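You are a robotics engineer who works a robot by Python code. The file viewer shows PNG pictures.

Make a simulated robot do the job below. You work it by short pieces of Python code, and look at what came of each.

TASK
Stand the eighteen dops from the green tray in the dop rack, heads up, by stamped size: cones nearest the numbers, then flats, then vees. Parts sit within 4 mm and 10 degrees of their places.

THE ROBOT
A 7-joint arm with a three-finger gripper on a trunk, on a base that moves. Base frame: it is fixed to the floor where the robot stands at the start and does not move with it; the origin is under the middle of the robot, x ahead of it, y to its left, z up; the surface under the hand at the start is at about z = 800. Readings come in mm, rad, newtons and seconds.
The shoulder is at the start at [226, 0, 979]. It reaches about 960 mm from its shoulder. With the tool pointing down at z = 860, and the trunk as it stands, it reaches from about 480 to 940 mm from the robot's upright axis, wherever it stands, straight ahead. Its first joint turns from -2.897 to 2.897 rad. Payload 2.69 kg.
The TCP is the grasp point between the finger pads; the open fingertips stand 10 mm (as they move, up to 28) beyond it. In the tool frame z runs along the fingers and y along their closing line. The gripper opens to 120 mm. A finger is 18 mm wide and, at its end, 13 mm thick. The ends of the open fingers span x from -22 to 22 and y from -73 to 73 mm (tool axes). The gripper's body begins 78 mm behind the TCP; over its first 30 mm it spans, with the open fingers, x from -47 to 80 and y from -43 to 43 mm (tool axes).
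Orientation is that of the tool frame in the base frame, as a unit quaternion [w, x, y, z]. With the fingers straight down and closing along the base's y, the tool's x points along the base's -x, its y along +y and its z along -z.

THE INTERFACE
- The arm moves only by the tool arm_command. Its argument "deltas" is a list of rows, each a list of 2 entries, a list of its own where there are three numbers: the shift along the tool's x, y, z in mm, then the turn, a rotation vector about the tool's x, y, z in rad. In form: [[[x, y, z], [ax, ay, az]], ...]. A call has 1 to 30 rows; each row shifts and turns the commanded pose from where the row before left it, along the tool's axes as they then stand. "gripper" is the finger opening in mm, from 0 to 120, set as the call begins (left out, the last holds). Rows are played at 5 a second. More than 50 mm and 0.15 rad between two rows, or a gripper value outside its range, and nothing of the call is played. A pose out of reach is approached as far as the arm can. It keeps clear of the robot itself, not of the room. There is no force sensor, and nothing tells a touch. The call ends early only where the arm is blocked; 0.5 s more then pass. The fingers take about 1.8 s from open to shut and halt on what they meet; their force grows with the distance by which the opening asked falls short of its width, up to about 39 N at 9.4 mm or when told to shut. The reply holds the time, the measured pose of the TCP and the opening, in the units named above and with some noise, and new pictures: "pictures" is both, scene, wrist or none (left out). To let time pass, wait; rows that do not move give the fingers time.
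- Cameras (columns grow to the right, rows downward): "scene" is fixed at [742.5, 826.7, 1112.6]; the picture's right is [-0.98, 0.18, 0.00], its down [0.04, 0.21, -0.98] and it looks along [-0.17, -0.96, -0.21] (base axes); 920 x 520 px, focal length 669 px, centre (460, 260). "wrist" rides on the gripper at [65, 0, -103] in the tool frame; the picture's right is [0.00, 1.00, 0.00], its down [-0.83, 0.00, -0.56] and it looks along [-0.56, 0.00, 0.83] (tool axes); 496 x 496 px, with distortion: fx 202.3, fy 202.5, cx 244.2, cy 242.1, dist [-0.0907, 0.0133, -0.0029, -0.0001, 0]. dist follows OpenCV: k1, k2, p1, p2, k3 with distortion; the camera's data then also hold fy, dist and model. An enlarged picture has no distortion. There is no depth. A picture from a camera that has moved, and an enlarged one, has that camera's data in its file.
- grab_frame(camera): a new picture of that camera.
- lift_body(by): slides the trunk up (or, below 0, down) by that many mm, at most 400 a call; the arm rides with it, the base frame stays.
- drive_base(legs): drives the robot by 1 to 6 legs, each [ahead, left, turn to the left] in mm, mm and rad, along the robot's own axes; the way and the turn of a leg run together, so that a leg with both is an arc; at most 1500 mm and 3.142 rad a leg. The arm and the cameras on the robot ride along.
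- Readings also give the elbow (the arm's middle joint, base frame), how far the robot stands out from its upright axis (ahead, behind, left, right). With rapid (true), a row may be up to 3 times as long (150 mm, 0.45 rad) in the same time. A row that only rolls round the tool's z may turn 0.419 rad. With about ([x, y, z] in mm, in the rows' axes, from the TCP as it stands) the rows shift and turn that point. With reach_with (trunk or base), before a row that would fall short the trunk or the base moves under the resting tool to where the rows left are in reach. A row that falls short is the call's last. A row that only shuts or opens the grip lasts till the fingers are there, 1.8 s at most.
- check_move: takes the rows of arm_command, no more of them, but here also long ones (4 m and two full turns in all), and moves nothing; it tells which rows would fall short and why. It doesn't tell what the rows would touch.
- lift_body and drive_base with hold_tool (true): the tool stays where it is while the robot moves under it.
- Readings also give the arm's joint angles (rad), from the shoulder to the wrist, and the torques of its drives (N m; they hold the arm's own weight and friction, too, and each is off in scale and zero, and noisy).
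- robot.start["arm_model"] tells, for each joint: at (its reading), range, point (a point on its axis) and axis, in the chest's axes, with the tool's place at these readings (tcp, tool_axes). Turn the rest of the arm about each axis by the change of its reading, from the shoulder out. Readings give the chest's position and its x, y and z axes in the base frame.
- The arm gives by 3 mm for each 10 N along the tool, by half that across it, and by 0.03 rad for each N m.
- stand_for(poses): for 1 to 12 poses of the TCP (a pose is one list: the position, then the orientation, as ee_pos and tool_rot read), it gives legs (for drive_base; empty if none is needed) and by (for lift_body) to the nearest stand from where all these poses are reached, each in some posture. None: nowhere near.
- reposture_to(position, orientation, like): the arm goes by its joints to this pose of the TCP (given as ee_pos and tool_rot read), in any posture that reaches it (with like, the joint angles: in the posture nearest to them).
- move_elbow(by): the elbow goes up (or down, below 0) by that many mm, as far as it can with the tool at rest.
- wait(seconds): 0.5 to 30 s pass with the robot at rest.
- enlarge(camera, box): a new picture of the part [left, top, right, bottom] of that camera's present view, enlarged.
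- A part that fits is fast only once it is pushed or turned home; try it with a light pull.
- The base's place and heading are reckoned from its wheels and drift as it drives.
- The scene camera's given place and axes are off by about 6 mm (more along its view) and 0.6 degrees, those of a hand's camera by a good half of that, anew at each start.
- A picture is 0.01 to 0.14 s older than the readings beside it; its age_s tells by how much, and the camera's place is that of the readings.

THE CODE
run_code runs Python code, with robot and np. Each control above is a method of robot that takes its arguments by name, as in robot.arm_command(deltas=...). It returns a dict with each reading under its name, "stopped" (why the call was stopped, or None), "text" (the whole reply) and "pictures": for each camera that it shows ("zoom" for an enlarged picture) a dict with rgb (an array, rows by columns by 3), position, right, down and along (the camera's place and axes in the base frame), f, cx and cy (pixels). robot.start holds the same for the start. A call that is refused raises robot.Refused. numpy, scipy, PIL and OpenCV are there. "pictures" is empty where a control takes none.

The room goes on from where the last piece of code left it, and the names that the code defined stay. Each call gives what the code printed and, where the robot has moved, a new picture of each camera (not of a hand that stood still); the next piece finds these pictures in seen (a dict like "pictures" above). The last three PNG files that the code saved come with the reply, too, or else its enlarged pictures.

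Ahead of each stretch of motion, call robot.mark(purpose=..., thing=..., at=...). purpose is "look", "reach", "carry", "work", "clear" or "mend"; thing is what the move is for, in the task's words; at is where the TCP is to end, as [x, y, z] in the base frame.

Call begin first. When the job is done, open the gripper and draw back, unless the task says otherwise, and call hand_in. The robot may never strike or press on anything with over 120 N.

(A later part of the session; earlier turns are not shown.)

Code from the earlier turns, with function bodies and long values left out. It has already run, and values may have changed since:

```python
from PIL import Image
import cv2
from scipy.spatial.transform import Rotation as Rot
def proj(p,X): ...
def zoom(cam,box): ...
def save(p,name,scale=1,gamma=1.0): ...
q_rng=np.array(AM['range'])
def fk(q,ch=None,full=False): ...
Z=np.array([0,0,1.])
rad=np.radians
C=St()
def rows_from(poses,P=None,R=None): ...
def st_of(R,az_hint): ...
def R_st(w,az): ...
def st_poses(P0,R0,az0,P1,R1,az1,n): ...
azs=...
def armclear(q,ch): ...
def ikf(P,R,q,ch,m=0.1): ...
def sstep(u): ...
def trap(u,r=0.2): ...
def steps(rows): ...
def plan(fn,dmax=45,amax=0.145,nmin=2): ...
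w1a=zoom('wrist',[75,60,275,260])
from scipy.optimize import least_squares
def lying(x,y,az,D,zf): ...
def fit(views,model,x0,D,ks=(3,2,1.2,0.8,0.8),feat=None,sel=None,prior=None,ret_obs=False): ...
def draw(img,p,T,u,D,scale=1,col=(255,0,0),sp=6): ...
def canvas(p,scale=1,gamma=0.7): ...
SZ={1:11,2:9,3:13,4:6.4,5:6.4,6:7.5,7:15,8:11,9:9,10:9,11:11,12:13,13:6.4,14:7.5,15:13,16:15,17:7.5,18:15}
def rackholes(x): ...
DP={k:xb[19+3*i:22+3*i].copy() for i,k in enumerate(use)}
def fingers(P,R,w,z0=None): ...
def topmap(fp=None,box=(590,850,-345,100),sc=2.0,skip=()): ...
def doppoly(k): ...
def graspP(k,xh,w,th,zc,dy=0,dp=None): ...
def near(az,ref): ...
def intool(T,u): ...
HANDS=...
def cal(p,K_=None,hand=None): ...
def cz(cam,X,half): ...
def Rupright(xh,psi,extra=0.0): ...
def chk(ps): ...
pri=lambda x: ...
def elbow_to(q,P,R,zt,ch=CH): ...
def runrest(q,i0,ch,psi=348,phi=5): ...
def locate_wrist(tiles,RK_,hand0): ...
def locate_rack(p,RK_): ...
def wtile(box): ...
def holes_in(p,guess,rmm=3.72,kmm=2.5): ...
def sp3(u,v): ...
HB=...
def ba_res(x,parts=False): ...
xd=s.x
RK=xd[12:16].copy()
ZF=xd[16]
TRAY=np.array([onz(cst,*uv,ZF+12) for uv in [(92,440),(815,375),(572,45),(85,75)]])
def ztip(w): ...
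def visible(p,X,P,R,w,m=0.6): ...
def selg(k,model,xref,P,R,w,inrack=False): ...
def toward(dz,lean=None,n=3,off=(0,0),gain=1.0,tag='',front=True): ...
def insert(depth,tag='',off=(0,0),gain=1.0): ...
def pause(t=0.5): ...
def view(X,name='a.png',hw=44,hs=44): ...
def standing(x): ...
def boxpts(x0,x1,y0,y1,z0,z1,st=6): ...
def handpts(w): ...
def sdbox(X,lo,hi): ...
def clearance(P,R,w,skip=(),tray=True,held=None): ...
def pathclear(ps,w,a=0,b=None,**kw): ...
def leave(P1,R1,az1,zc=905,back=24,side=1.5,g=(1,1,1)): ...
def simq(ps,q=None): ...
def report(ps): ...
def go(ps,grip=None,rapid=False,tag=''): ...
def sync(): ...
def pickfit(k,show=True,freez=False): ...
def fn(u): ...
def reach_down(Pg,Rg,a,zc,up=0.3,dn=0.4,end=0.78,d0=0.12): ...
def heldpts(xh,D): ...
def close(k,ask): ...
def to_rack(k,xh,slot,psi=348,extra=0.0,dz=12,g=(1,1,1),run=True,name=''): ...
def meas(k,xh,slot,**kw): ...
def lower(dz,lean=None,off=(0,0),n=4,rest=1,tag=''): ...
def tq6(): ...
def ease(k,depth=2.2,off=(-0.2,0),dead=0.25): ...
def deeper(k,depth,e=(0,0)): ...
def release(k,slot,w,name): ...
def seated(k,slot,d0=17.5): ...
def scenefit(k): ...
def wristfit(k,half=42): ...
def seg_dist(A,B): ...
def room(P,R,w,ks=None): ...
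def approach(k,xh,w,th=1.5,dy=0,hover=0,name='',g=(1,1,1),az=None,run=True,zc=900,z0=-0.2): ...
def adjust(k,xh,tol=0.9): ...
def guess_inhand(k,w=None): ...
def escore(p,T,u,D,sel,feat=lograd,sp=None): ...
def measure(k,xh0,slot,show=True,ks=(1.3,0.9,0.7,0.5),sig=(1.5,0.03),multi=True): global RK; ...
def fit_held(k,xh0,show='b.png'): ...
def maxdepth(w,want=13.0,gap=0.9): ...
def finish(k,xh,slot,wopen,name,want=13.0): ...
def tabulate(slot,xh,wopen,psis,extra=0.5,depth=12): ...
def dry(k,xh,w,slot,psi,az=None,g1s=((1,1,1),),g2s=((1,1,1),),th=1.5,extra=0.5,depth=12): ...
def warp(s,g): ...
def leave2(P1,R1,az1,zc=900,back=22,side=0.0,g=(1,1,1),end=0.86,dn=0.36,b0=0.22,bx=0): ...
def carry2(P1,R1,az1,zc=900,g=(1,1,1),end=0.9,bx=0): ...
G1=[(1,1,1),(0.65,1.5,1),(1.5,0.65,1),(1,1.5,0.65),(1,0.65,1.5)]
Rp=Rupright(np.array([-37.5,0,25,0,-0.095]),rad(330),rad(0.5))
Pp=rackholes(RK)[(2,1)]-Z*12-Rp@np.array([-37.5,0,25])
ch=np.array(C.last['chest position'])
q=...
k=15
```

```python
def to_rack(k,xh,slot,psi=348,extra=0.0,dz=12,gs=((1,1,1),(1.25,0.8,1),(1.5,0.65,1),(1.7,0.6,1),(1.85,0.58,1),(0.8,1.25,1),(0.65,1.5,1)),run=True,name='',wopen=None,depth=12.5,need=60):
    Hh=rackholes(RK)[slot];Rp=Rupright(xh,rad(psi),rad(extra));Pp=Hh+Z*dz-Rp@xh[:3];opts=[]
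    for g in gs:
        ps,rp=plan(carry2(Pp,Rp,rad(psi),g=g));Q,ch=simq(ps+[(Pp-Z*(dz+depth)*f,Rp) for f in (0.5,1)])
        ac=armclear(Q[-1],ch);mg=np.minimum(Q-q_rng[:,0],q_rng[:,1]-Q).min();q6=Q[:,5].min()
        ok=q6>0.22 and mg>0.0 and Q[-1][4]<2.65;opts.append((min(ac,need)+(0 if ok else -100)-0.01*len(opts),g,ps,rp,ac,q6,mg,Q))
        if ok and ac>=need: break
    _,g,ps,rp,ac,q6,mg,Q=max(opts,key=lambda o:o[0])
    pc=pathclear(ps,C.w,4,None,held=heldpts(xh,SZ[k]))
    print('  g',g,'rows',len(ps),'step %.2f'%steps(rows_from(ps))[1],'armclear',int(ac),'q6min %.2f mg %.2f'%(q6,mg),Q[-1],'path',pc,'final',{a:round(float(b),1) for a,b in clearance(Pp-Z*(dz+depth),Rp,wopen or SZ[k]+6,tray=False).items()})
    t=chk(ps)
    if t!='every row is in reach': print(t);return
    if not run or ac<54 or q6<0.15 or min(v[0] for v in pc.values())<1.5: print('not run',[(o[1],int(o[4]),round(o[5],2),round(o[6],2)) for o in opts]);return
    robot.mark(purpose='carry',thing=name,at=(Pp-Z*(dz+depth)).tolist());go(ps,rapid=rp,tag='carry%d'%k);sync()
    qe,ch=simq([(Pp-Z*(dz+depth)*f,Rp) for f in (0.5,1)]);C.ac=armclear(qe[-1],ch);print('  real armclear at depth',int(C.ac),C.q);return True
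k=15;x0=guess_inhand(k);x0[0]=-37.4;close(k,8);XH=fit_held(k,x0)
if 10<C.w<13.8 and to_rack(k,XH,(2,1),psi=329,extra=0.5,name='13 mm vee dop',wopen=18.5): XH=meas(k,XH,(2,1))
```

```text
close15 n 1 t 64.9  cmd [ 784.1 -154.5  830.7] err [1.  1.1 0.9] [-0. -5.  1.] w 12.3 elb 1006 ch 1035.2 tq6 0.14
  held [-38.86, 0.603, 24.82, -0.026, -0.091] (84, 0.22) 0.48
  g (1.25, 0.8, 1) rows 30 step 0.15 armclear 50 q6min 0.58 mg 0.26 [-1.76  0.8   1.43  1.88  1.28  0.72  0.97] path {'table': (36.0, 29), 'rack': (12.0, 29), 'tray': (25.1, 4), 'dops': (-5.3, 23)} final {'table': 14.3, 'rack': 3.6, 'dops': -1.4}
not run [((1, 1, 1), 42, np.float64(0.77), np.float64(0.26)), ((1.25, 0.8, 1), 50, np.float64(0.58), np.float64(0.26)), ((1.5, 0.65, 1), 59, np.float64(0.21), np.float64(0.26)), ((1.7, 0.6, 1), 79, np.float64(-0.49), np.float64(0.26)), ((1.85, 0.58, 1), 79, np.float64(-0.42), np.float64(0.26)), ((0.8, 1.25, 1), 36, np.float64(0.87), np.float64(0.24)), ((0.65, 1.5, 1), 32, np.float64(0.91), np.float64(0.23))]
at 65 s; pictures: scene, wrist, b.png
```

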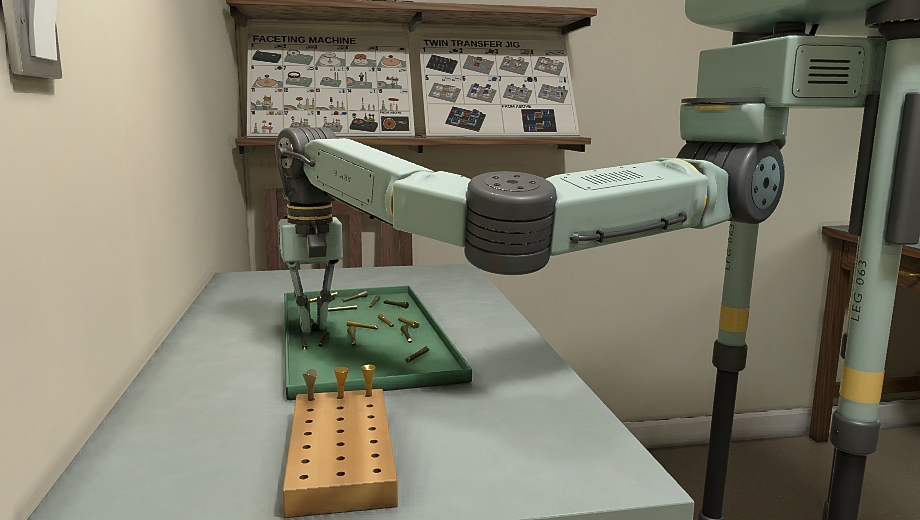

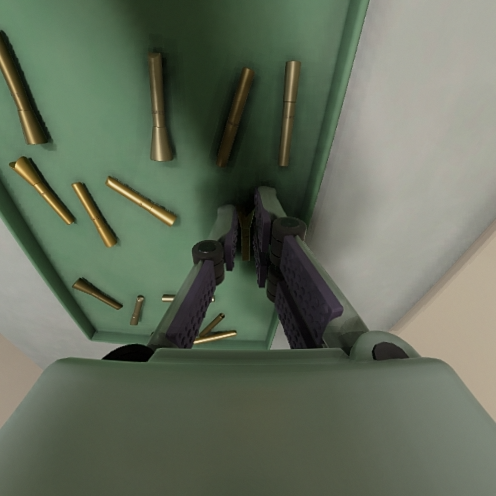

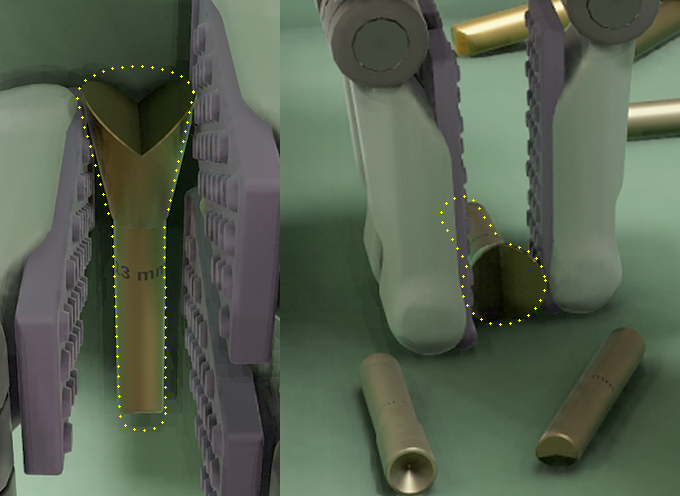

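```python
def carry2(P1,R1,az1,zc=912,g=(1,1,1),end=0.86,bx=0):
    P0_,R0_=C.P.copy(),C.R.copy();w0,a0=st_of(R0_,C.az);w1,a1=st_of(R1,az1)
    def fn(u):
        s=float(np.clip(trap((u-0.07)/(end-0.07),0.2),0,1));p=P0_+(P1-P0_)*warp(s,g[0]);p[0]+=bx*np.sin(np.pi*s)**2
        p[2]=P0_[2]+(zc-P0_[2])*float(sstep(u/0.3))+(P1[2]-zc)*float(sstep((u-(end-0.06))/(1.06-end)))
        return p,R_st(w0+(w1-w0)*warp(s,g[1]),a0+(a1-a0)*warp(s,g[2]))
    return fn
def dense(ps,m=3):
    out=[];p0,r0=C.P,C.R
    for p,r in ps:
        rv=Rot.from_matrix(r0.T@r).as_rotvec();out+=[(p0+(p-p0)*f,r0@Rot.from_rotvec(rv*f).as_matrix()) for f in np.linspace(0,1,m+1)[1:]];p0,r0=p,r
    return out
GS=((1,1,1),(1.15,0.87,1),(1.3,0.77,1),(1.4,0.72,1),(1.5,0.67,1),(1.6,0.63,1),(0.85,1.18,1),(0.7,1.4,1))
def to_rack(k,xh,slot,psi=348,extra=0.0,dz=12,gs=GS,run=True,name='',wopen=None,depth=12.5,need=61,minac=54):
    Hh=rackholes(RK)[slot];Rp=Rupright(xh,rad(psi),rad(extra));Pp=Hh+Z*dz-Rp@xh[:3];opts=[];zc=Pp[2]+(32+13-dz)
    for g in gs:
        ps,rp=plan(carry2(Pp,Rp,rad(psi),g=g,zc=zc));Q,ch=simq(ps+[(Pp-Z*(dz+depth)*f,Rp) for f in (0.5,1)])
        ac=armclear(Q[-1],ch);mg=np.minimum(Q-q_rng[:,0],q_rng[:,1]-Q).min();q6=Q[:,5].min()
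        ok=q6>0.27 and mg>0.0 and Q[-1][4]<2.65;opts.append((min(ac,need)+(0 if ok else -100+50*min(q6,0.27))-0.01*len(opts),g,ps,rp,ac,q6,mg,Q))
        if ok and ac>=need: break
    _,g,ps,rp,ac,q6,mg,Q=max(opts,key=lambda o:o[0])
    pc=pathclear(dense(ps,2),C.w,9,None,held=heldpts(xh,SZ[k]))
    print('  g',g,'rows',len(ps),'step %.2f'%steps(rows_from(ps))[1],'armclear',int(ac),'q6min %.2f mg %.2f'%(q6,mg),Q[-1],'path',pc,'final',{a:round(float(b),1) for a,b in clearance(Pp-Z*(dz+depth),Rp,wopen or SZ[k]+6,tray=False).items()})
    t=chk(ps)
    if t!='every row is in reach': print(t);return
    if not run or ac<minac or q6<0.15 or min(v[0] for v in pc.values())<1.5: print('not run',[(o[1],int(o[4]),round(float(o[5]),2),round(float(o[6]),2)) for o in opts]);return
    robot.mark(purpose='carry',thing=name,at=(Pp-Z*(dz+depth)).tolist());go(ps,rapid=rp,tag='carry%d'%k);sync()
    qe,ch=simq([(Pp-Z*(dz+depth)*f,Rp) for f in (0.5,1)]);C.ac=armclear(qe[-1],ch);print('  real armclear at depth',int(C.ac),C.q);return True
XH=np.array([-38.0,0.0,24.6,-0.015,-0.09])
if to_rack(k,XH,(2,1),psi=329,extra=0.5,name='13 mm vee dop',wopen=18.5): XH=meas(k,XH,(2,1))
```

```text
g (1.5, 0.67, 1) rows 30 step 0.16 armclear 56 q6min 0.36 mg 0.26 [-1.78  0.87  1.49  1.88  1.2   0.65  1.  ] path {'table': (36.0, 59), 'rack': (12.0, 59), 'tray': (31.0, 9), 'dops': (1.7, 59)} final {'table': 13.4, 'rack': 3.0, 'dops': -1.4}
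carry15 n 30 t 71.3  cmd [758.9 188.9 878.3] err [ 0.9 -0.3 -1.8] [-6. -6.  0.] w 12.3 elb 813 ch 1034.2 tq6 -0.91
  real armclear at depth 54 [-1.76  0.9   1.45  1.91  1.22  0.65  0.93]
  rack [746.92 230.73] 18 0.11 | holes 6 0.14 | xh [-38.977, 0.4, 24.94, -0.012, -0.071] (152, 0.09) score [0.5  0.43]
  tail-hole [ 1.1  -0.45 10.69] lean deg [ 1.08 -0.51]
  vis-cmd [ 0.83  0.3  -0.45] [-7.9 -3.6  0.6]
at 71 s; pictures: scene, wrist, a.png
```

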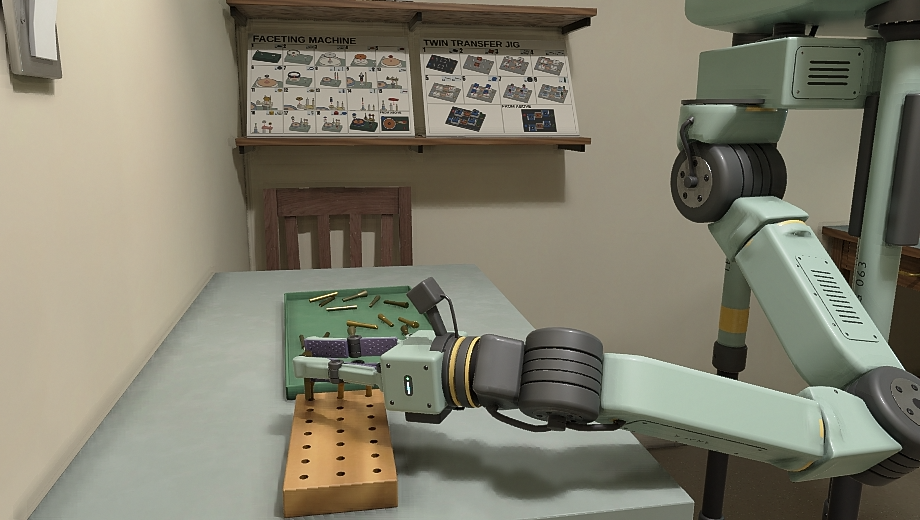

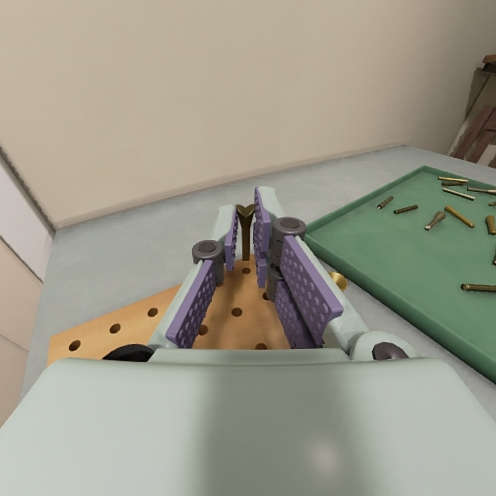

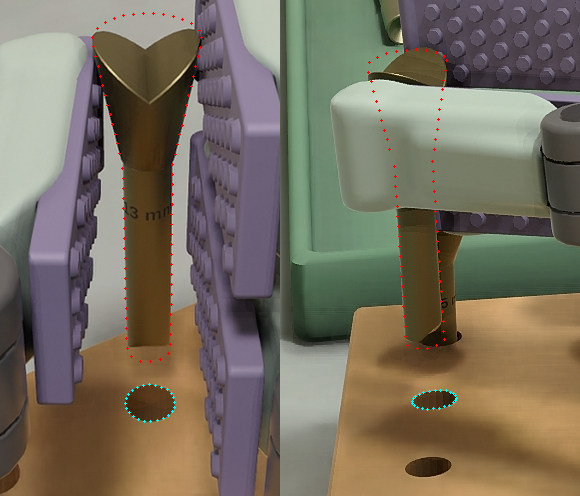

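```python
SIG=np.array([0.6,0.4,0.35,0.3,0.09,0.1,0.06])
def fz(dt):
    "upward force on the dop's tail that would explain the change in joint torques"
    p,r,pts,axs=fk(C.q,C.last['chest position'],True);tip=p+r@np.array([-35,0,25]);a=-np.cross(axs,(tip-pts)/1000)[:,2]/SIG
    return float(a@(dt/SIG)/(a@a)),float(1/np.sqrt(a@a))
def ease(k,depth=2.2,off=(-0.2,0),dead=0.25):
    e=np.array([C.H[0]+off[0]-C.T[0],C.H[1]+off[1]-C.T[1],0]);n=np.linalg.norm(e);h=C.T[2]-C.H[2];P0_=C.P.copy();t0=np.array(C.last['joint torques'])
    if n<dead: e*=0
    zs=([0.15*h,0.4*h] if n>=dead else [])+list(np.linspace(0.4*h,h+depth,4)[1:])
    go([(P0_+e*(0.7 if i==0 and n>=dead else 1)-Z*z,C.R) for i,z in enumerate(zs)],tag='ease%d'%k);sync();C.depth=depth
    f,s=fz(np.array(C.last['joint torques'])-t0);print('  Fz %.1f +-%.1f'%(f,s));C.t0=t0
    return f<1.0
def deeper(k,depth,e=(0,0)):
    P0_=C.P.copy();d=depth-C.depth;e=np.array([e[0],e[1],0.])
    go([(P0_+e*min(1,2*f)-Z*d*f,C.R) for f in (0.2,0.5,0.82,1.0)],tag='deep%d'%k);sync();C.depth=depth
    f,s=fz(np.array(C.last['joint torques'])-C.t0);print('  Fz %.1f'%f);return f<2.0
print(fz(np.array([-2.05,8.08,-6.0,1.14,0.04,-0.01,0.31])-np.array([-0.57,8.1,-7.77,3.21,-0.02,-1.56,0.25])))
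lower(1.5,lean=(1.3,0),off=(-0.2,0),tag='near15')
XH=meas(k,XH,(2,1),sig=(0.5,0.02),multi=False,show='b.png')
finish(k,XH,(2,1),18,'13 mm vee dop')
```

```text
(5.4957086096940255, 0.3766878907541061)
near15 n 5 t 72.4  cmd [757.7 189.7 869. ] err [0.6 2.7 0.3] [-4.  2. -1.] w 12.3 elb 810 ch 1034.2 tq6 -0.85
  rack [746.92 230.73] 18 0.11 | holes 6 0.12 | xh [-38.873, 0.442, 25.058, -0.012, -0.08] (146, 0.09) score [0.49 0.4 ]
  tail-hole [-0.4   0.46  1.3 ] lean deg [1.26 0.16]
  vis-cmd [ 0.84  0.75 -0.58] [-5.4  3.8  0.9]
  depth 13.0 {'table': 13.9, 'rack': 3.7, 'dops': -1.1}
ease15 n 5 t 73.7  cmd [757.9 189.3 865.5] err [ 1.5  0.8 -0.1] [-4.  2. -1.] w 12.3 elb 806 ch 1034.2 tq6 -1.0
  Fz 0.0 +-0.4
deep15 n 4 t 74.8  cmd [757.9 189.3 854.7] err [0.8 1.  0.6] [-3.  4.  2.] w 12.3 elb 801 ch 1034.2 tq6 -0.92
  Fz 0.2
open15 n 1 t 75.4  cmd [757.9 189.3 854.7] err [0.8 1.1 0.5] [-3.  4.  2.] w 18.1 elb 801 ch 1034.2 tq6 -0.88
  seated [  0.39   0.04 -17.94] [-3.31  1.79] (68, 0.04)
at 75 s; pictures: scene, wrist, b.png, a.png
```

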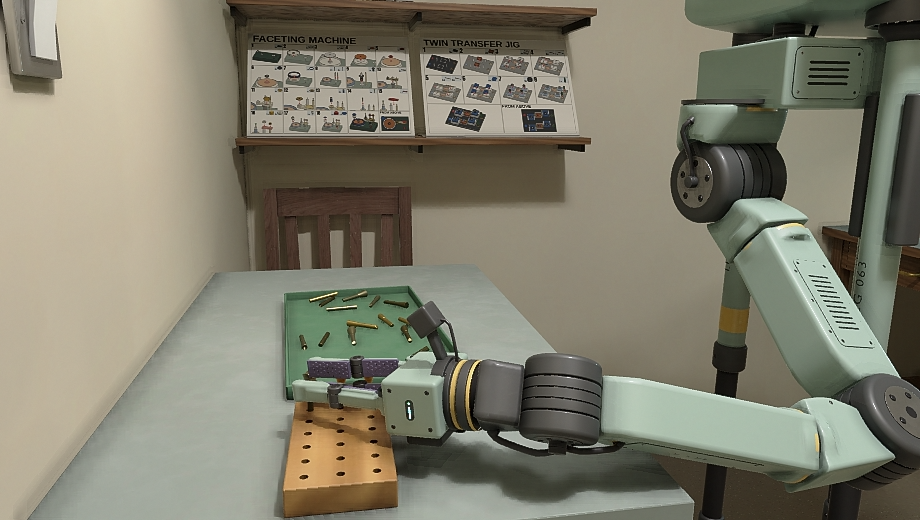

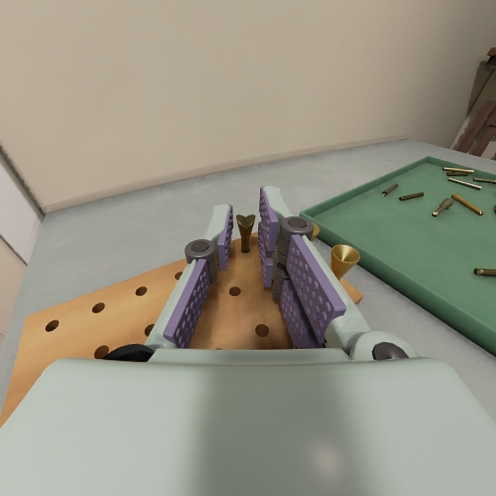

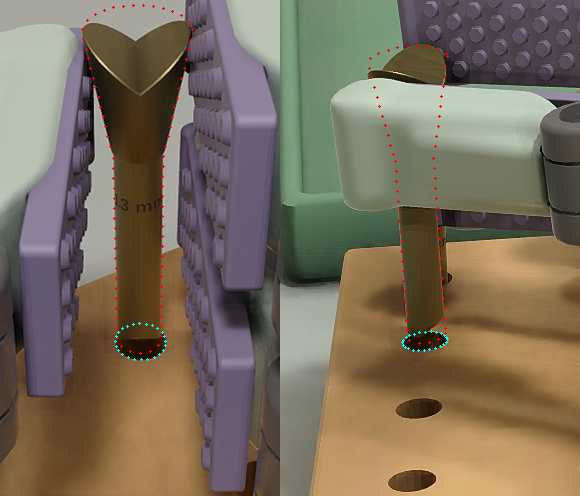

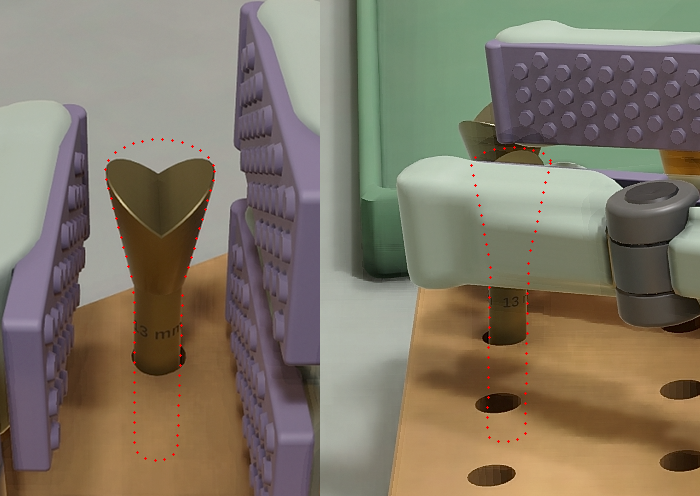

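```python
def approach(k,xh,w=None,th=1.5,dy=0,hover=0,name='',gs=((1,1,1),(1.3,0.77,1),(0.77,1.3,1),(1,1,0.7),(1,1,1.4)),az=None,run=True,zc=906,z0=-0.2,wg=None,side=0):
    w=C.grip if w is None else w
    Pg,Rg=graspP(k,xh,wg or w,rad(th),z0,dy=dy);a=near(DP[k][2],rad(azs[k] if az is None else az));print('  room',room(Pg,Rg,wg or w))
    for g in gs:
        ps,rp=plan(leave2(Pg+Z*hover,Rg,a,g=g,zc=zc,side=side,**(dict(end=0.93,dn=0.3) if hover else {})),nmin=18)
        pc=pathclear(dense(ps,2),max(w,C.w),5,-12);t=chk(ps);Q,ch=simq(ps)
        good=t=='every row is in reach' and pc['dops'][0]>0.8 and pc['rack'][0]>0.8 and Q[:,5].min()>0.1
        if good: break
        print('  ',g,t[:120],pc,Q[:,5].min())
    report(ps);print('  path',pc,[(p-Pg).round().tolist() for p,_ in ps[-6:-2]])
    if not run or not good: print('not run');return
    robot.mark(purpose='reach',thing=name,at=Pg.tolist());go(ps,grip=None if w==C.grip else w,rapid=rp,tag='reach%d'%k);sync();return True
def leave2(P1,R1,az1,zc=900,back=22,side=0.0,g=(1,1,1),end=0.86,dn=0.36,b0=0.2,bx=0):
    P0_,R0_=C.P.copy(),C.R.copy();w0,a0=st_of(R0_,C.az);w1,a1=st_of(R1,az1)
    h=R0_[:,2].copy();h[2]=0;h/=np.linalg.norm(h);l=np.cross(Z,h)
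    def fn(u):
        s=float(np.clip(trap((u-0.16)/(end-0.16),0.2),0,1));b=float(sstep(u/b0));Pb=P0_-h*back*b+l*(side*float(sstep(u/0.08))+4*float(sstep((u-0.06)/0.14)))
        p=Pb+(P1-Pb)*warp(s,g[0]);p[0]+=bx*np.sin(np.pi*s)**2;p[2]=P0_[2]+(zc-P0_[2])*float(sstep((u-0.04)/0.25))+(P1[2]-zc)*float(sstep((u-1+dn)/dn))
        return p,R_st(w0+(w1-w0)*warp(s,g[1]),a0+(a1-a0)*warp(s,g[2]))
    return fn
k=12;print(wristfit(k)[:2],scenefit(k))
if approach(k,12.0,name='13 mm flat dop'): pickfit(k)
```

```text
(array([-0.72,  1.4 ,  0.37]), (121, 0.16)) (array([-0.09,  0.02, -0.02]), (82, 0.1))
  room {'B-12': 2.5, 'S-12': 3.1}
  rows 23 steps [25.31  0.14] qend [-0.64  1.84  1.72  1.74  1.34  1.41  0.46] armclear 56 266 margin 0.25 j2
  path {'table': (29.7, 5), 'rack': (19.5, 5), 'tray': (43.5, 33), 'dops': (6.6, 5)} [[0.0, 12.0, 49.0], [0.0, 2.0, 36.0], [0.0, 0.0, 23.0], [0.0, 0.0, 11.0]]
reach12 n 23 t 80.2  cmd [ 728.6 -109.1  830.6] err [-0.7 -0.   1.9] [ 1.  4. -0.] w 18.1 elb 1119 ch 1034.4 tq6 -0.32
  D 12 moved [ 0.14 -0.67  0.21] (169, 0.2) in tool (array([-37.27,  -0.65,  25.03]), array([12.52, -0.68, 20.43]))
at 80 s; pictures: scene, wrist, a.png
```

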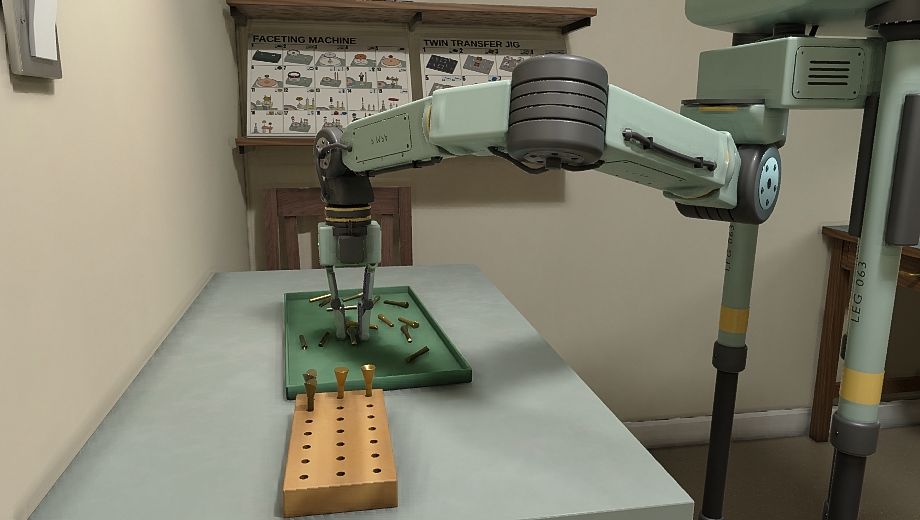

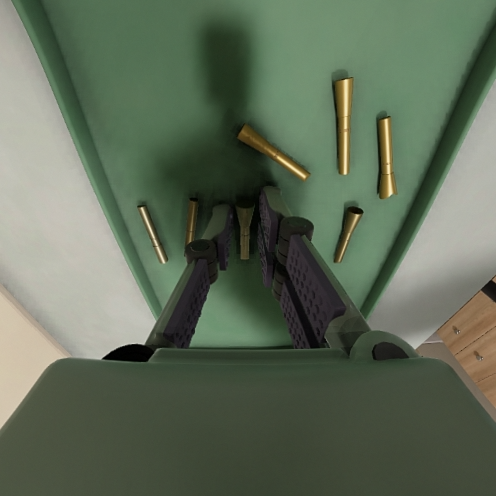

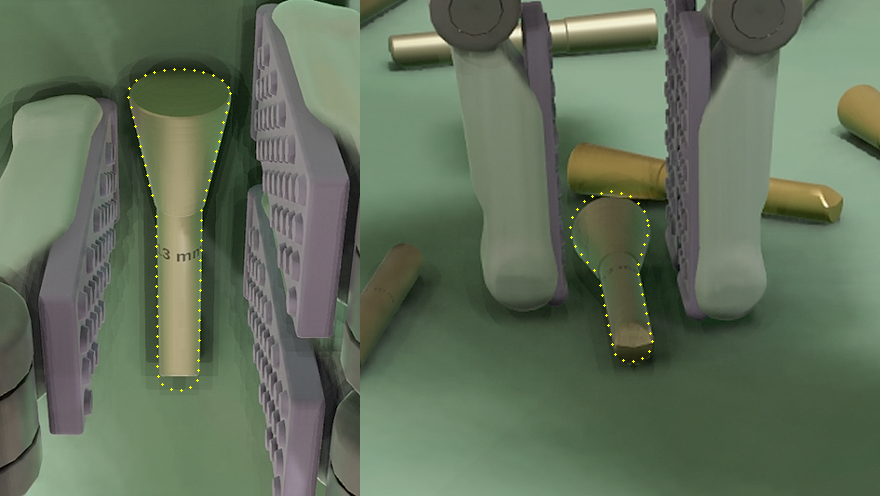

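```python
def place(k,xh,slot,psi,wopen,name,extra=0.5,want=13.0,**kw):
    global XH
    if not to_rack(k,xh,slot,psi=psi,extra=extra,name=name,wopen=wopen,depth=want,**kw): return
    XH=meas(k,xh,slot,show='a.png')
    if C.ac<52 or C.score<0.25 or np.linalg.norm((C.T-C.H)[:2])>8: print('  check');return
    lower(1.5,lean=(np.clip(np.degrees(C.u[0]),extra,extra+0.8),np.clip(np.degrees(C.u[1]),-0.7,1.0)),off=(-0.2,0),n=4 if np.linalg.norm((C.T-C.H)[:2])<3 else 5,tag='near%d'%k)
    XH=meas(k,XH,slot,sig=(0.5,0.02),multi=False,show='b.png')
    return finish(k,XH,slot,wopen,name,want)
k=12;x0=guess_inhand(k);close(k,8);XH=fit_held(k,x0,show='c.png')
if 10<C.w<13.8: place(k,XH,(1,1),329,18,'13 mm flat dop')
```

```text
close12 n 1 t 81.0  cmd [ 728.6 -109.1  830.6] err [-1.3 -0.2  1.6] [-4.  5. -3.] w 12.7 elb 1121 ch 1034.3 tq6 -0.52
  held [-37.829, -0.572, 25.034, -0.003, -0.093] (70, 0.17) 0.41
  g (1, 1, 1) rows 20 step 0.14 armclear 62 q6min 0.56 mg 0.26 [-1.88  0.88  1.55  1.96  1.18  0.66  0.99] path {'table': (36.0, 39), 'rack': (12.0, 39), 'tray': (49.1, 21), 'dops': (1.9, 39)} final {'table': 13.3, 'rack': 2.6, 'dops': -1.1}
carry12 n 20 t 85.4  cmd [728.4 189.  878.2] err [ 0.6  0.3 -0.3] [ 2.  1. -3.] w 12.7 elb 814 ch 1034.2 tq6 -0.91
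  real armclear at depth 61 [-1.86  0.92  1.51  1.98  1.19  0.66  0.92]
  rack [746.92 230.73] 17 0.11 | holes 9 0.1 | xh [-37.856, -0.163, 25.229, -0.002, -0.095] (222, 0.06) score [0.45 0.46]
  tail-hole [ 0.37 -0.5  11.47] lean deg [ 0.4  -0.13]
  vis-cmd [ 0.52  0.07 -0.47] [-1.6  1.7 -3.2]
near12 n 5 t 86.5  cmd [727.9 189.5 868.2] err [ 0.4 -0.   0.1] [ 2. -1. -3.] w 12.7 elb 811 ch 1034.2 tq6 -0.94
  rack [746.92 230.73] 17 0.11 | holes 8 0.12 | xh [-37.854, -0.081, 25.284, -0.004, -0.097] (218, 0.06) score [0.44 0.43]
  tail-hole [0.38 0.39 2.02] lean deg [0.4  0.01]
  vis-cmd [1.05 0.55 0.03] [-1.2  0.3 -3.9]
  depth 13.0 {'table': 13.5, 'rack': 2.7, 'dops': -0.8}
ease12 n 5 t 87.9  cmd [727.3 189.1 864. ] err [ 1.3  0.7 -0.2] [ 2. -1. -3.] w 12.7 elb 808 ch 1034.2 tq6 -0.95
  Fz 0.1 +-0.4
deep12 n 4 t 89.0  cmd [727.3 189.1 853.2] err [0.6 0.2 0.3] [ 2. -1. -3.] w 12.7 elb 803 ch 1034.2 tq6 -0.83
  Fz 0.1
open12 n 1 t 89.6  cmd [727.3 189.1 853.2] err [0.6 0.3 0.2] [ 2. -1. -3.] w 18.4 elb 803 ch 1034.2 tq6 -0.85
  seated [  0.36   0.25 -18.04] [-1.03  0.74] (134, 0.07)
at 90 s; pictures: scene, wrist, c.png, b.png, a.png
```

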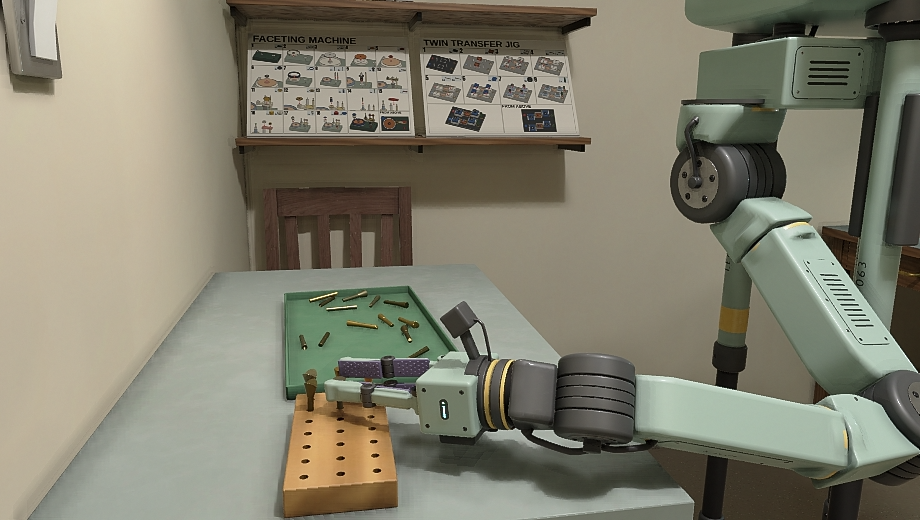

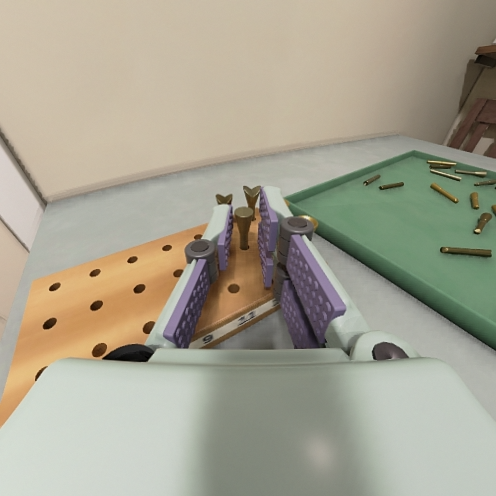

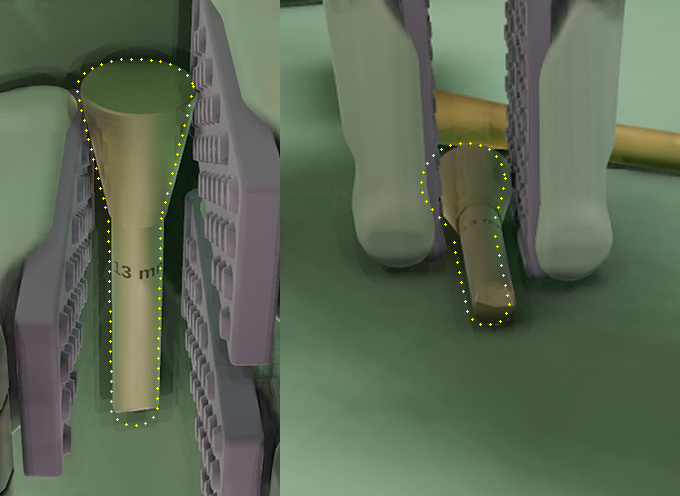

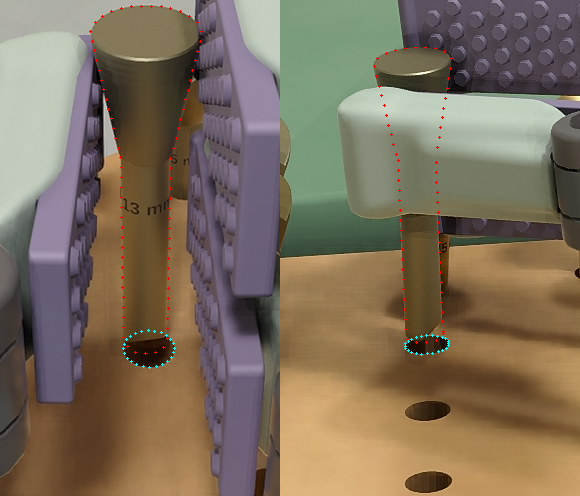

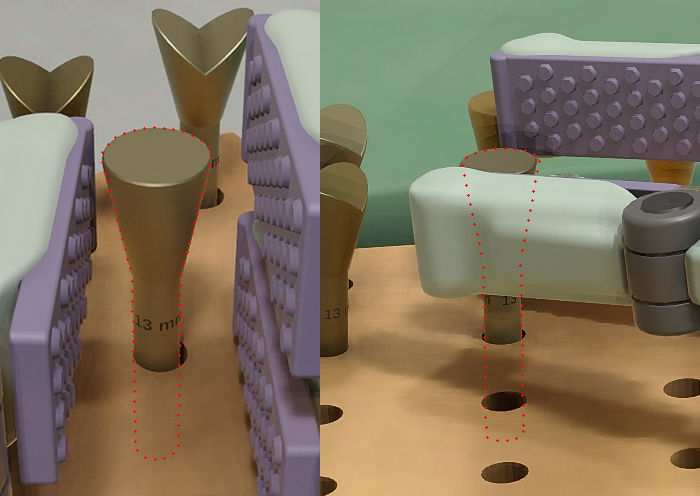

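```python
def ortho(p,box,z,sc=6):
    x0,x1,y0,y1=box;X,Y=np.meshgrid(np.arange(x0,x1,1/sc),np.arange(y0,y1,1/sc),indexing='ij')
    uv=proj(p,np.stack([X.ravel(),Y.ravel(),np.full(X.size,z)],1)).astype(np.float32).reshape(X.shape+(2,))
    im=cv2.remap(canvas(p),uv[...,0],uv[...,1],cv2.INTER_LINEAR)
    return im,(lambda P:np.stack([(np.atleast_2d(P)[:,1]-y0)*sc,(np.atleast_2d(P)[:,0]-x0)*sc],1).round().astype(np.int32))
w1a['hid']=1;h=xd[24:48].reshape(4,6)[1];hand1=(HB[1]['P']+h[:3],Rot.from_rotvec(h[3:]).as_matrix()@HB[1]['R']);p1=cal(w1a,hand=hand1)
box=(670,815,-352,-262);ims=[]
for z in (ZF,ZF+3.2):
    im,f=ortho(p1,box,z,5)
    cv2.polylines(im,[f(TRAY)],True,(255,255,255),1)
    for k in (2,3,4,5): cv2.polylines(im,[f(doppoly(k))],True,(255,255,0),1)
    Pg,Rg=graspP(3,12,17,rad(1.5),0)
    for F in fingers(Pg,Rg,17): cv2.polylines(im,[f(F)],True,(255,0,0),1)
    ims.append(im)
Image.fromarray(np.hstack(ims)).save('a.png')
z=zoom('scene',[280,275,420,320]);save(z['rgb'][120:400],'b.png',1.3,0.75);print(room(Pg,Rg,17),TRAY)
```

```text
{'B-3': 2.0, 'S-3': 2.6, 'S-wall': -8.1} [[ 805.22   85.5   816.32]
 [ 591.9    70.33  816.32]
 [ 623.54 -341.83  816.32]
 [ 835.67 -323.39  816.32]]
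at 90 s; pictures: a.png, b.png
```

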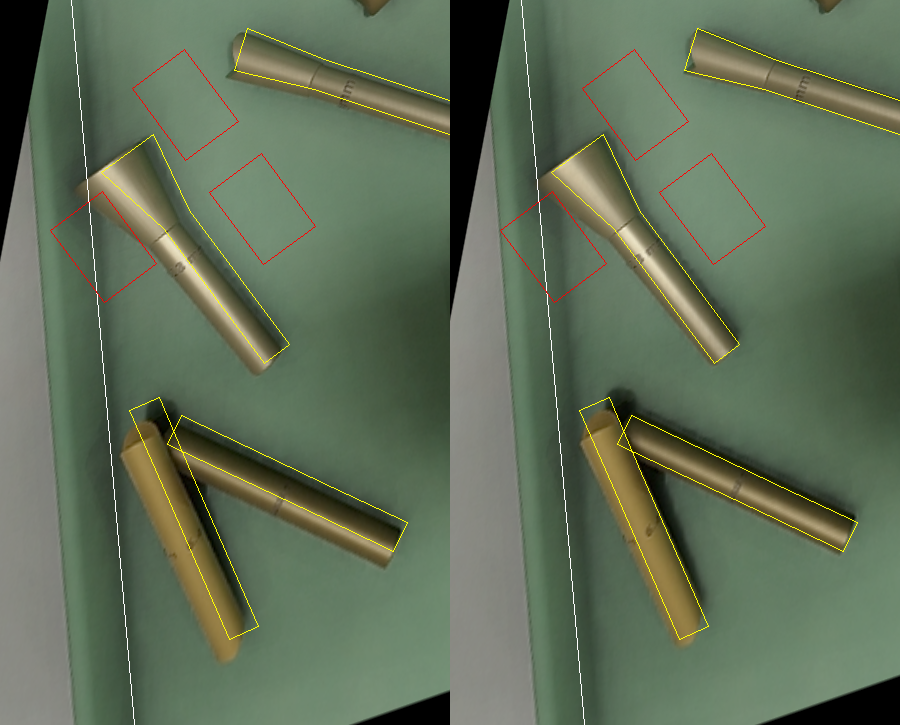

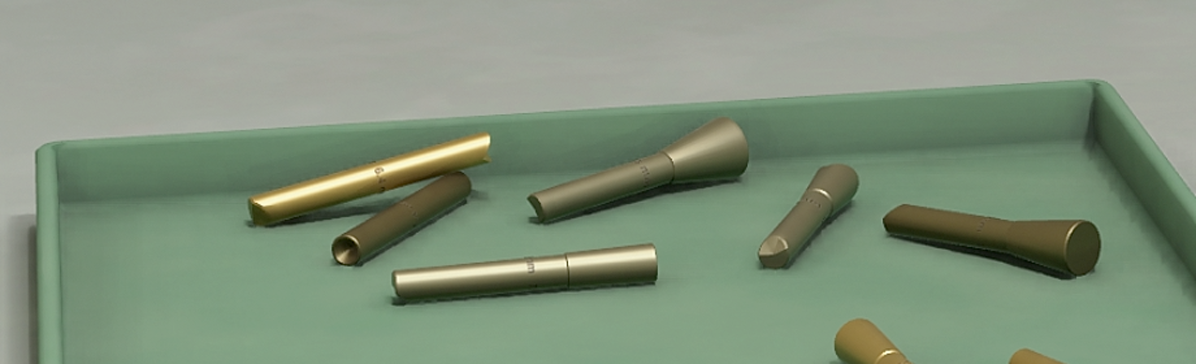

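```python
TRAY[2,1]+=3;TRAY[3,1]+=2.5
for xh in (4,8,10,12,14,16):
    for w,dy in ((14,0),(14,-0.7)):
        Pg,Rg=graspP(8,xh,w,rad(1.5),0,dy=dy);print(xh,w,dy,room(Pg,Rg,w))
Pg,Rg=graspP(8,12,14,rad(1.5),0)
Image.fromarray(topmap(fingers(Pg,Rg,14),box=(595,750,-210,-60),sc=3.5)).save('a.png')
z=zoom('scene',[365,305,435,345]);save(z,'b.png',1,0.75)
for k in (8,9,11,10): print(k,DP[k]*[1,1,57.3],scenefit(k))
```

```text
4 14 0 {'B-8': 1.5, 'B-11': -2.7, 'A-8': 2.6, 'A-9': 3.3, 'S-8': 1.5, 'S-wall': 5.0}
4 14 -0.7 {'B-8': 0.8, 'B-11': -2.0, 'A-8': 1.9, 'A-9': 3.9, 'S-8': 2.2, 'S-wall': 4.3}
8 14 0 {'B-8': 1.5, 'B-11': -2.7, 'A-8': 3.2, 'A-9': 2.7, 'S-8': 1.5}
8 14 -0.7 {'B-8': 0.8, 'B-11': -2.0, 'A-8': 2.5, 'A-9': 3.4, 'S-8': 2.2, 'S-wall': 5.7}
10 14 0 {'B-8': 1.5, 'B-11': -2.7, 'A-8': 3.4, 'A-9': 2.5, 'S-8': 1.6}
10 14 -0.7 {'B-8': 0.8, 'B-11': -2.0, 'A-8': 2.7, 'A-9': 3.2, 'S-8': 2.3}
12 14 0 {'B-8': 1.5, 'B-11': -2.7, 'A-8': 3.7, 'A-9': 2.2, 'S-8': 1.9}
12 14 -0.7 {'B-8': 0.8, 'B-11': -2.0, 'A-8': 3.0, 'A-9': 2.9, 'S-8': 2.6}
14 14 0 {'B-8': 1.5, 'B-11': -2.7, 'A-8': 3.8, 'A-9': 1.9, 'S-8': 2.2}
14 14 -0.7 {'B-8': 0.8, 'B-11': -2.0, 'A-8': 3.1, 'A-9': 2.6, 'S-8': 2.9}
16 14 0 {'B-8': 1.5, 'B-11': -2.2, 'A-8': 3.8, 'A-9': 1.7, 'S-8': 2.5}
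16 14 -0.7 {'B-8': 0.8, 'B-11': -2.0, 'A-8': 3.1, 'A-9': 2.4, 'S-8': 3.2}
8 [ 653.98 -176.51  114.86] (array([-0.08,  0.7 , -0.08]), (56, 0.03))
9 [ 667.99 -143.66  -72.67] (array([0.05, 0.  , 0.19]), (72, 0.06))
11 [649.18 -70.23 -86.09] (array([-0.31,  0.67,  0.06]), (92, 0.07))
10 [ 690.73 -138.74  -29.98] (array([-0.16,  0.44,  0.  ]), (149, 0.13))
at 90 s; pictures: a.png, b.png
```

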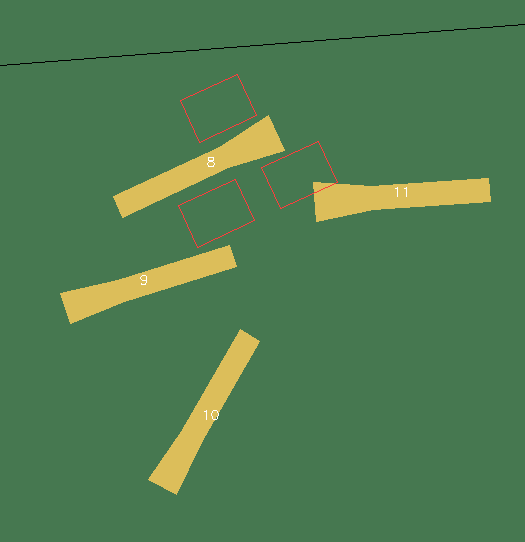

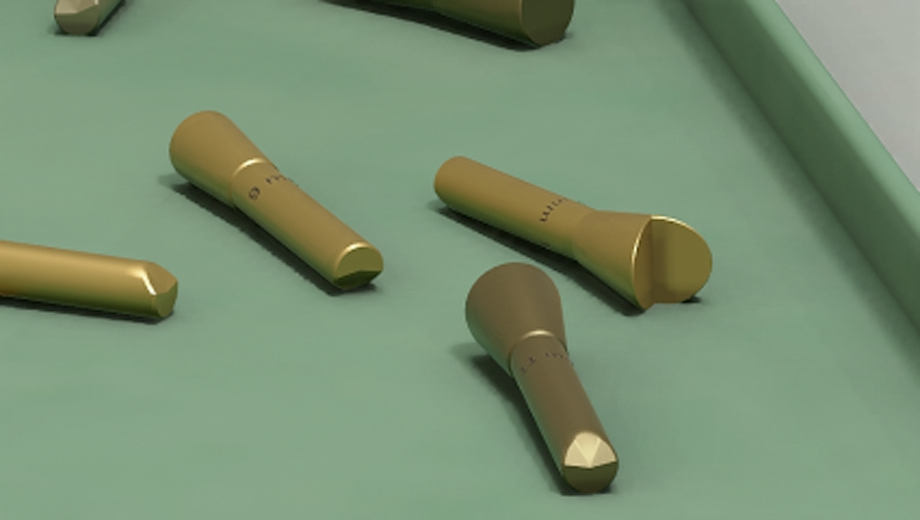

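```python
k=8
if approach(k,22,hover=18,wg=14.5,dy=-0.4,name='11 mm vee dop'):
    pickfit(k)
```

```text
room {'B-8': 1.4, 'B-11': 2.7, 'A-8': 3.6, 'A-9': 1.1, 'S-8': 3.9}
  rows 30 steps [20.25  0.22] qend [-0.69  1.76  1.56  2.03  1.4   1.47  2.94] armclear 62 280 margin 0.05 j7
  path {'table': (21.1, 5), 'rack': (10.3, 5), 'tray': (43.4, 47), 'dops': (3.3, 5)} [[3.0, 17.0, 52.0], [1.0, 7.0, 42.0], [0.0, 2.0, 33.0], [0.0, 0.0, 25.0]]
reach8 n 30 t 96.0  cmd [ 641.6 -150.7  848.4] err [ 0.7  0.7 -0.1] [ 4. -2. -3.] w 18.4 elb 1126 ch 1034.2 tq6 -0.15
  D 8 moved [ 1.44 -1.74  0.41] (124, 0.13) in tool (array([-30.  ,   0.5 ,  41.54]), array([19.87,  0.07, 38.07]))
at 96 s; pictures: scene, wrist, a.png
```

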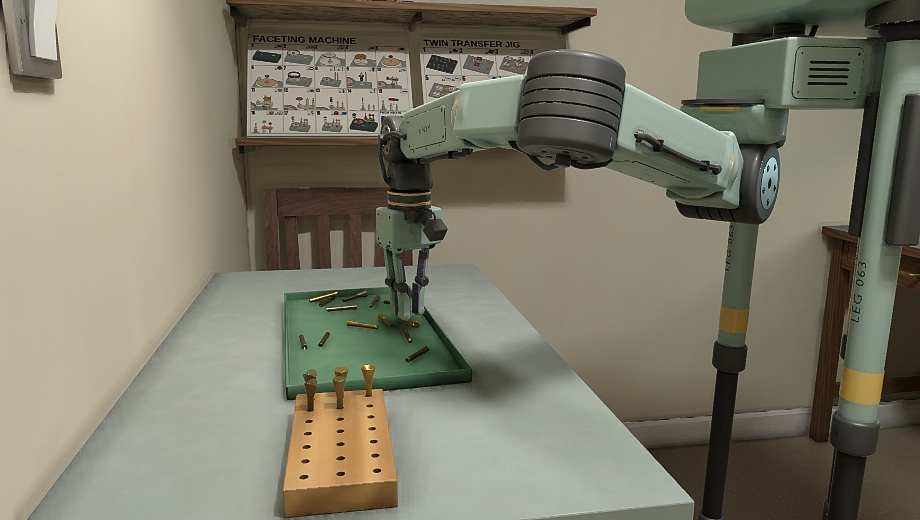

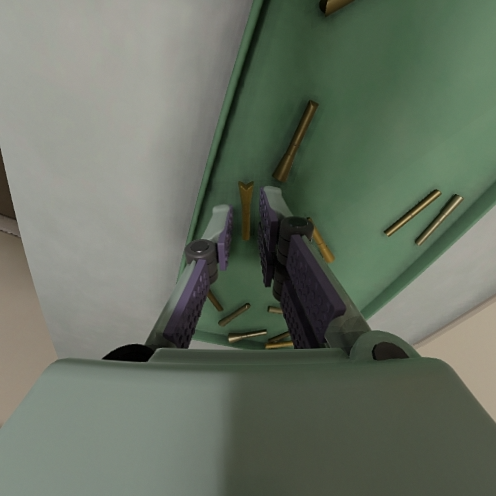

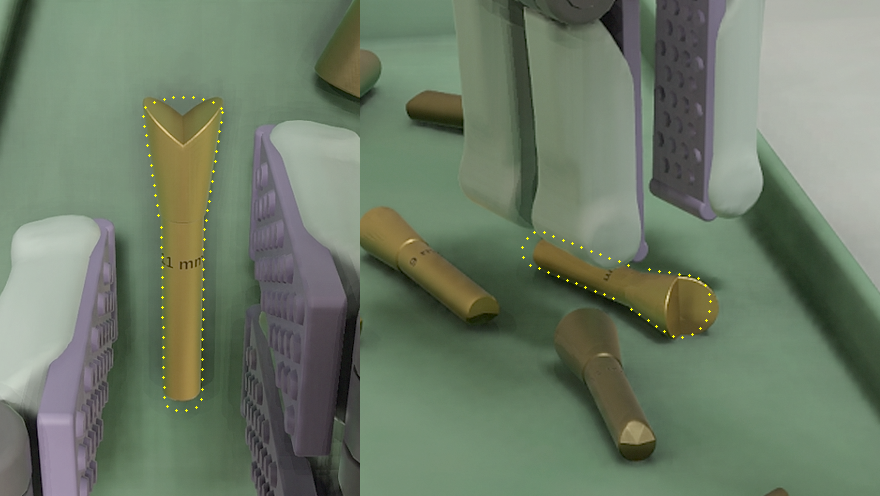

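```python
DP[8]=np.array([653.98,-176.51,rad(114.86)])
def locate_tray(ks,half=46,show='a.png',z_free=False):
    "hand pose from the known places of a few dops in the wrist pictures"
    obs=[];ims=[]
    for j in ks:
        T,u=lying(*DP[j],SZ[j],ZF);zw=cz('wrist',T+25*u,half);md=lambda x:lying(x[0],x[1],x[2],SZ[j],ZF);x=DP[j].copy()
        try:
            for kk in ((2.5,1.6),(1.0,0.7)):
                sg=selg(j,md,x,C.Ph,C.Rh,C.w);x,info,ob=fit([zw],md,x,SZ[j],ks=kk,sel=sg,ret_obs=True)
        except ValueError: continue
        print('   ',j,(x-DP[j])*[1,1,57.3],info);obs.append((j,zw)+ob[0][1:]);ims.append((j,zw))
    def hd(x): return C.Ph+np.r_[x[:2],x[3]],Rot.from_rotvec([0,0,x[2]]).as_matrix()@C.Rh
    def res(x):
        r=[np.array([x[0]/1.5,x[1]/1.5,x[2]/0.004,x[3]/0.7])]
        for j,p,o,e,sc in obs:
            T,u=lying(*DP[j],SZ[j],ZF);r.append(((proj(cal(p,hand=hd(x)),T+np.outer(o[:,0],u)+o[:,1:4])-e)*o[:,6:8]).sum(1)/sc/0.25*np.sqrt(10/len(o)))
        return np.concatenate(r)
    s=least_squares(res,np.zeros(4),loss='soft_l1',x_scale=[1,1,0.003,1]);P,R=hd(s.x);print('  hand shift',s.x*[1,1,1000,1],'vs cmd',P-C.P)
    C.Ph,C.Rh=P,R;HANDS[-1].update(P=P.copy(),R=R.copy());C.dP=C.Ph-C.P;C.dR=C.Rh@C.R.T
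    if show:
        out=[]
        for j,p in ims[:4]:
            q=cal(p);im=canvas(q,gamma=0.65);draw(im,q,*lying(*DP[j],SZ[j],ZF),SZ[j],col=(255,255,0),sp=10);out.append(cv2.resize(im,(330,330),interpolation=cv2.INTER_AREA))
        Image.fromarray(np.hstack(out)).save(show)
locate_tray([8,11,9,13,14])
print(intool(*lying(*DP[8],11,ZF))[:2]);Pd=C.Ph-Z*18;print(room(Pd,C.Rh,14.5))
```

```text
8 [ 0.66 -0.29  0.52] (119, 0.14)
    11 [ 0.57 -0.24  0.19] (192, 0.05)
    13 [ 1.1  -0.73  0.04] (197, 0.01)
    14 [ 1.34 -0.66  0.16] (199, 0.04)
  hand shift [-0.49  0.33  2.05 -0.47] vs cmd [-0.14  0.7  -0.5 ]
(array([-28.33,   0.17,  41.03]), array([21.55,  0.18, 37.56]))
{'B-8': 1.6, 'B-11': 1.9, 'A-8': 3.9, 'A-9': 0.9, 'S-8': 3.6}
at 96 s; pictures: a.png
```

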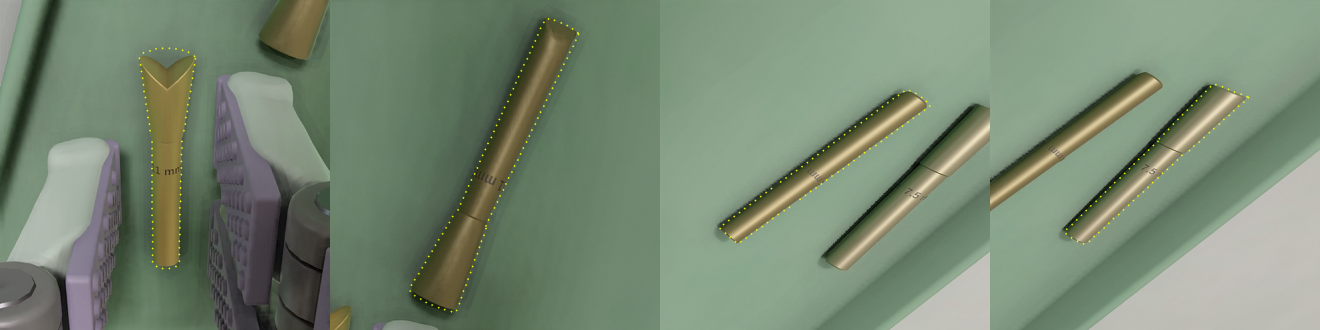

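```python
hx=C.R[:,0].copy();hx[2]=0;hx/=np.linalg.norm(hx);hy=C.R[:,1].copy();hy[2]=0;hy/=np.linalg.norm(hy)
B0=C.P-hy*0.35-hx*0.4;B0[2]=0
pts=[(0,845.5),(0,839),(0,833.5),(0.3,830.9),(3,830.5),(7.5,830.4),(10.3,830.2),(11.0,830.1)]
go([(B0+hx*a+Z*z,C.R) for a,z in pts],grip=14.5,tag='slide8');sync()
locate_tray([8,13,14],show=None);print(intool(*lying(*DP[8],11,ZF))[:2])
T,u=lying(*DP[8],11,ZF);zw=cz('wrist',T+35*u,55);zs=cz('scene',T+40*u,30);ims=[]
for p in (zw,zs):
    im=canvas(p,gamma=0.65);draw(im,p,T,u,11,col=(255,255,0),sp=10);ims.append(im[:,68:428] if im.shape[1]<500 else im[12:508,200:720])
Image.fromarray(np.hstack(ims)).save('a.png')
```

```text
slide8 n 8 t 97.8  cmd [ 636.8 -141.3  830.1] err [0.8 0.4 1.3] [ 5. -0. -2.] w 14.1 elb 1114 ch 1034.2 tq6 0.28
    8 [-0.3   1.89  0.64] (107, 0.11)
    13 [-1.71  0.5   0.12] (195, 0.08)
    14 [-1.79  0.43  0.23] (194, 0.09)
  hand shift [-0.22 -0.38 -1.06  1.37] vs cmd [ 0.16 -0.19  2.02]
(array([-38.35,   0.68,  25.53]), array([11.53,  0.6 , 22.05]))
at 98 s; pictures: scene, wrist, a.png
```

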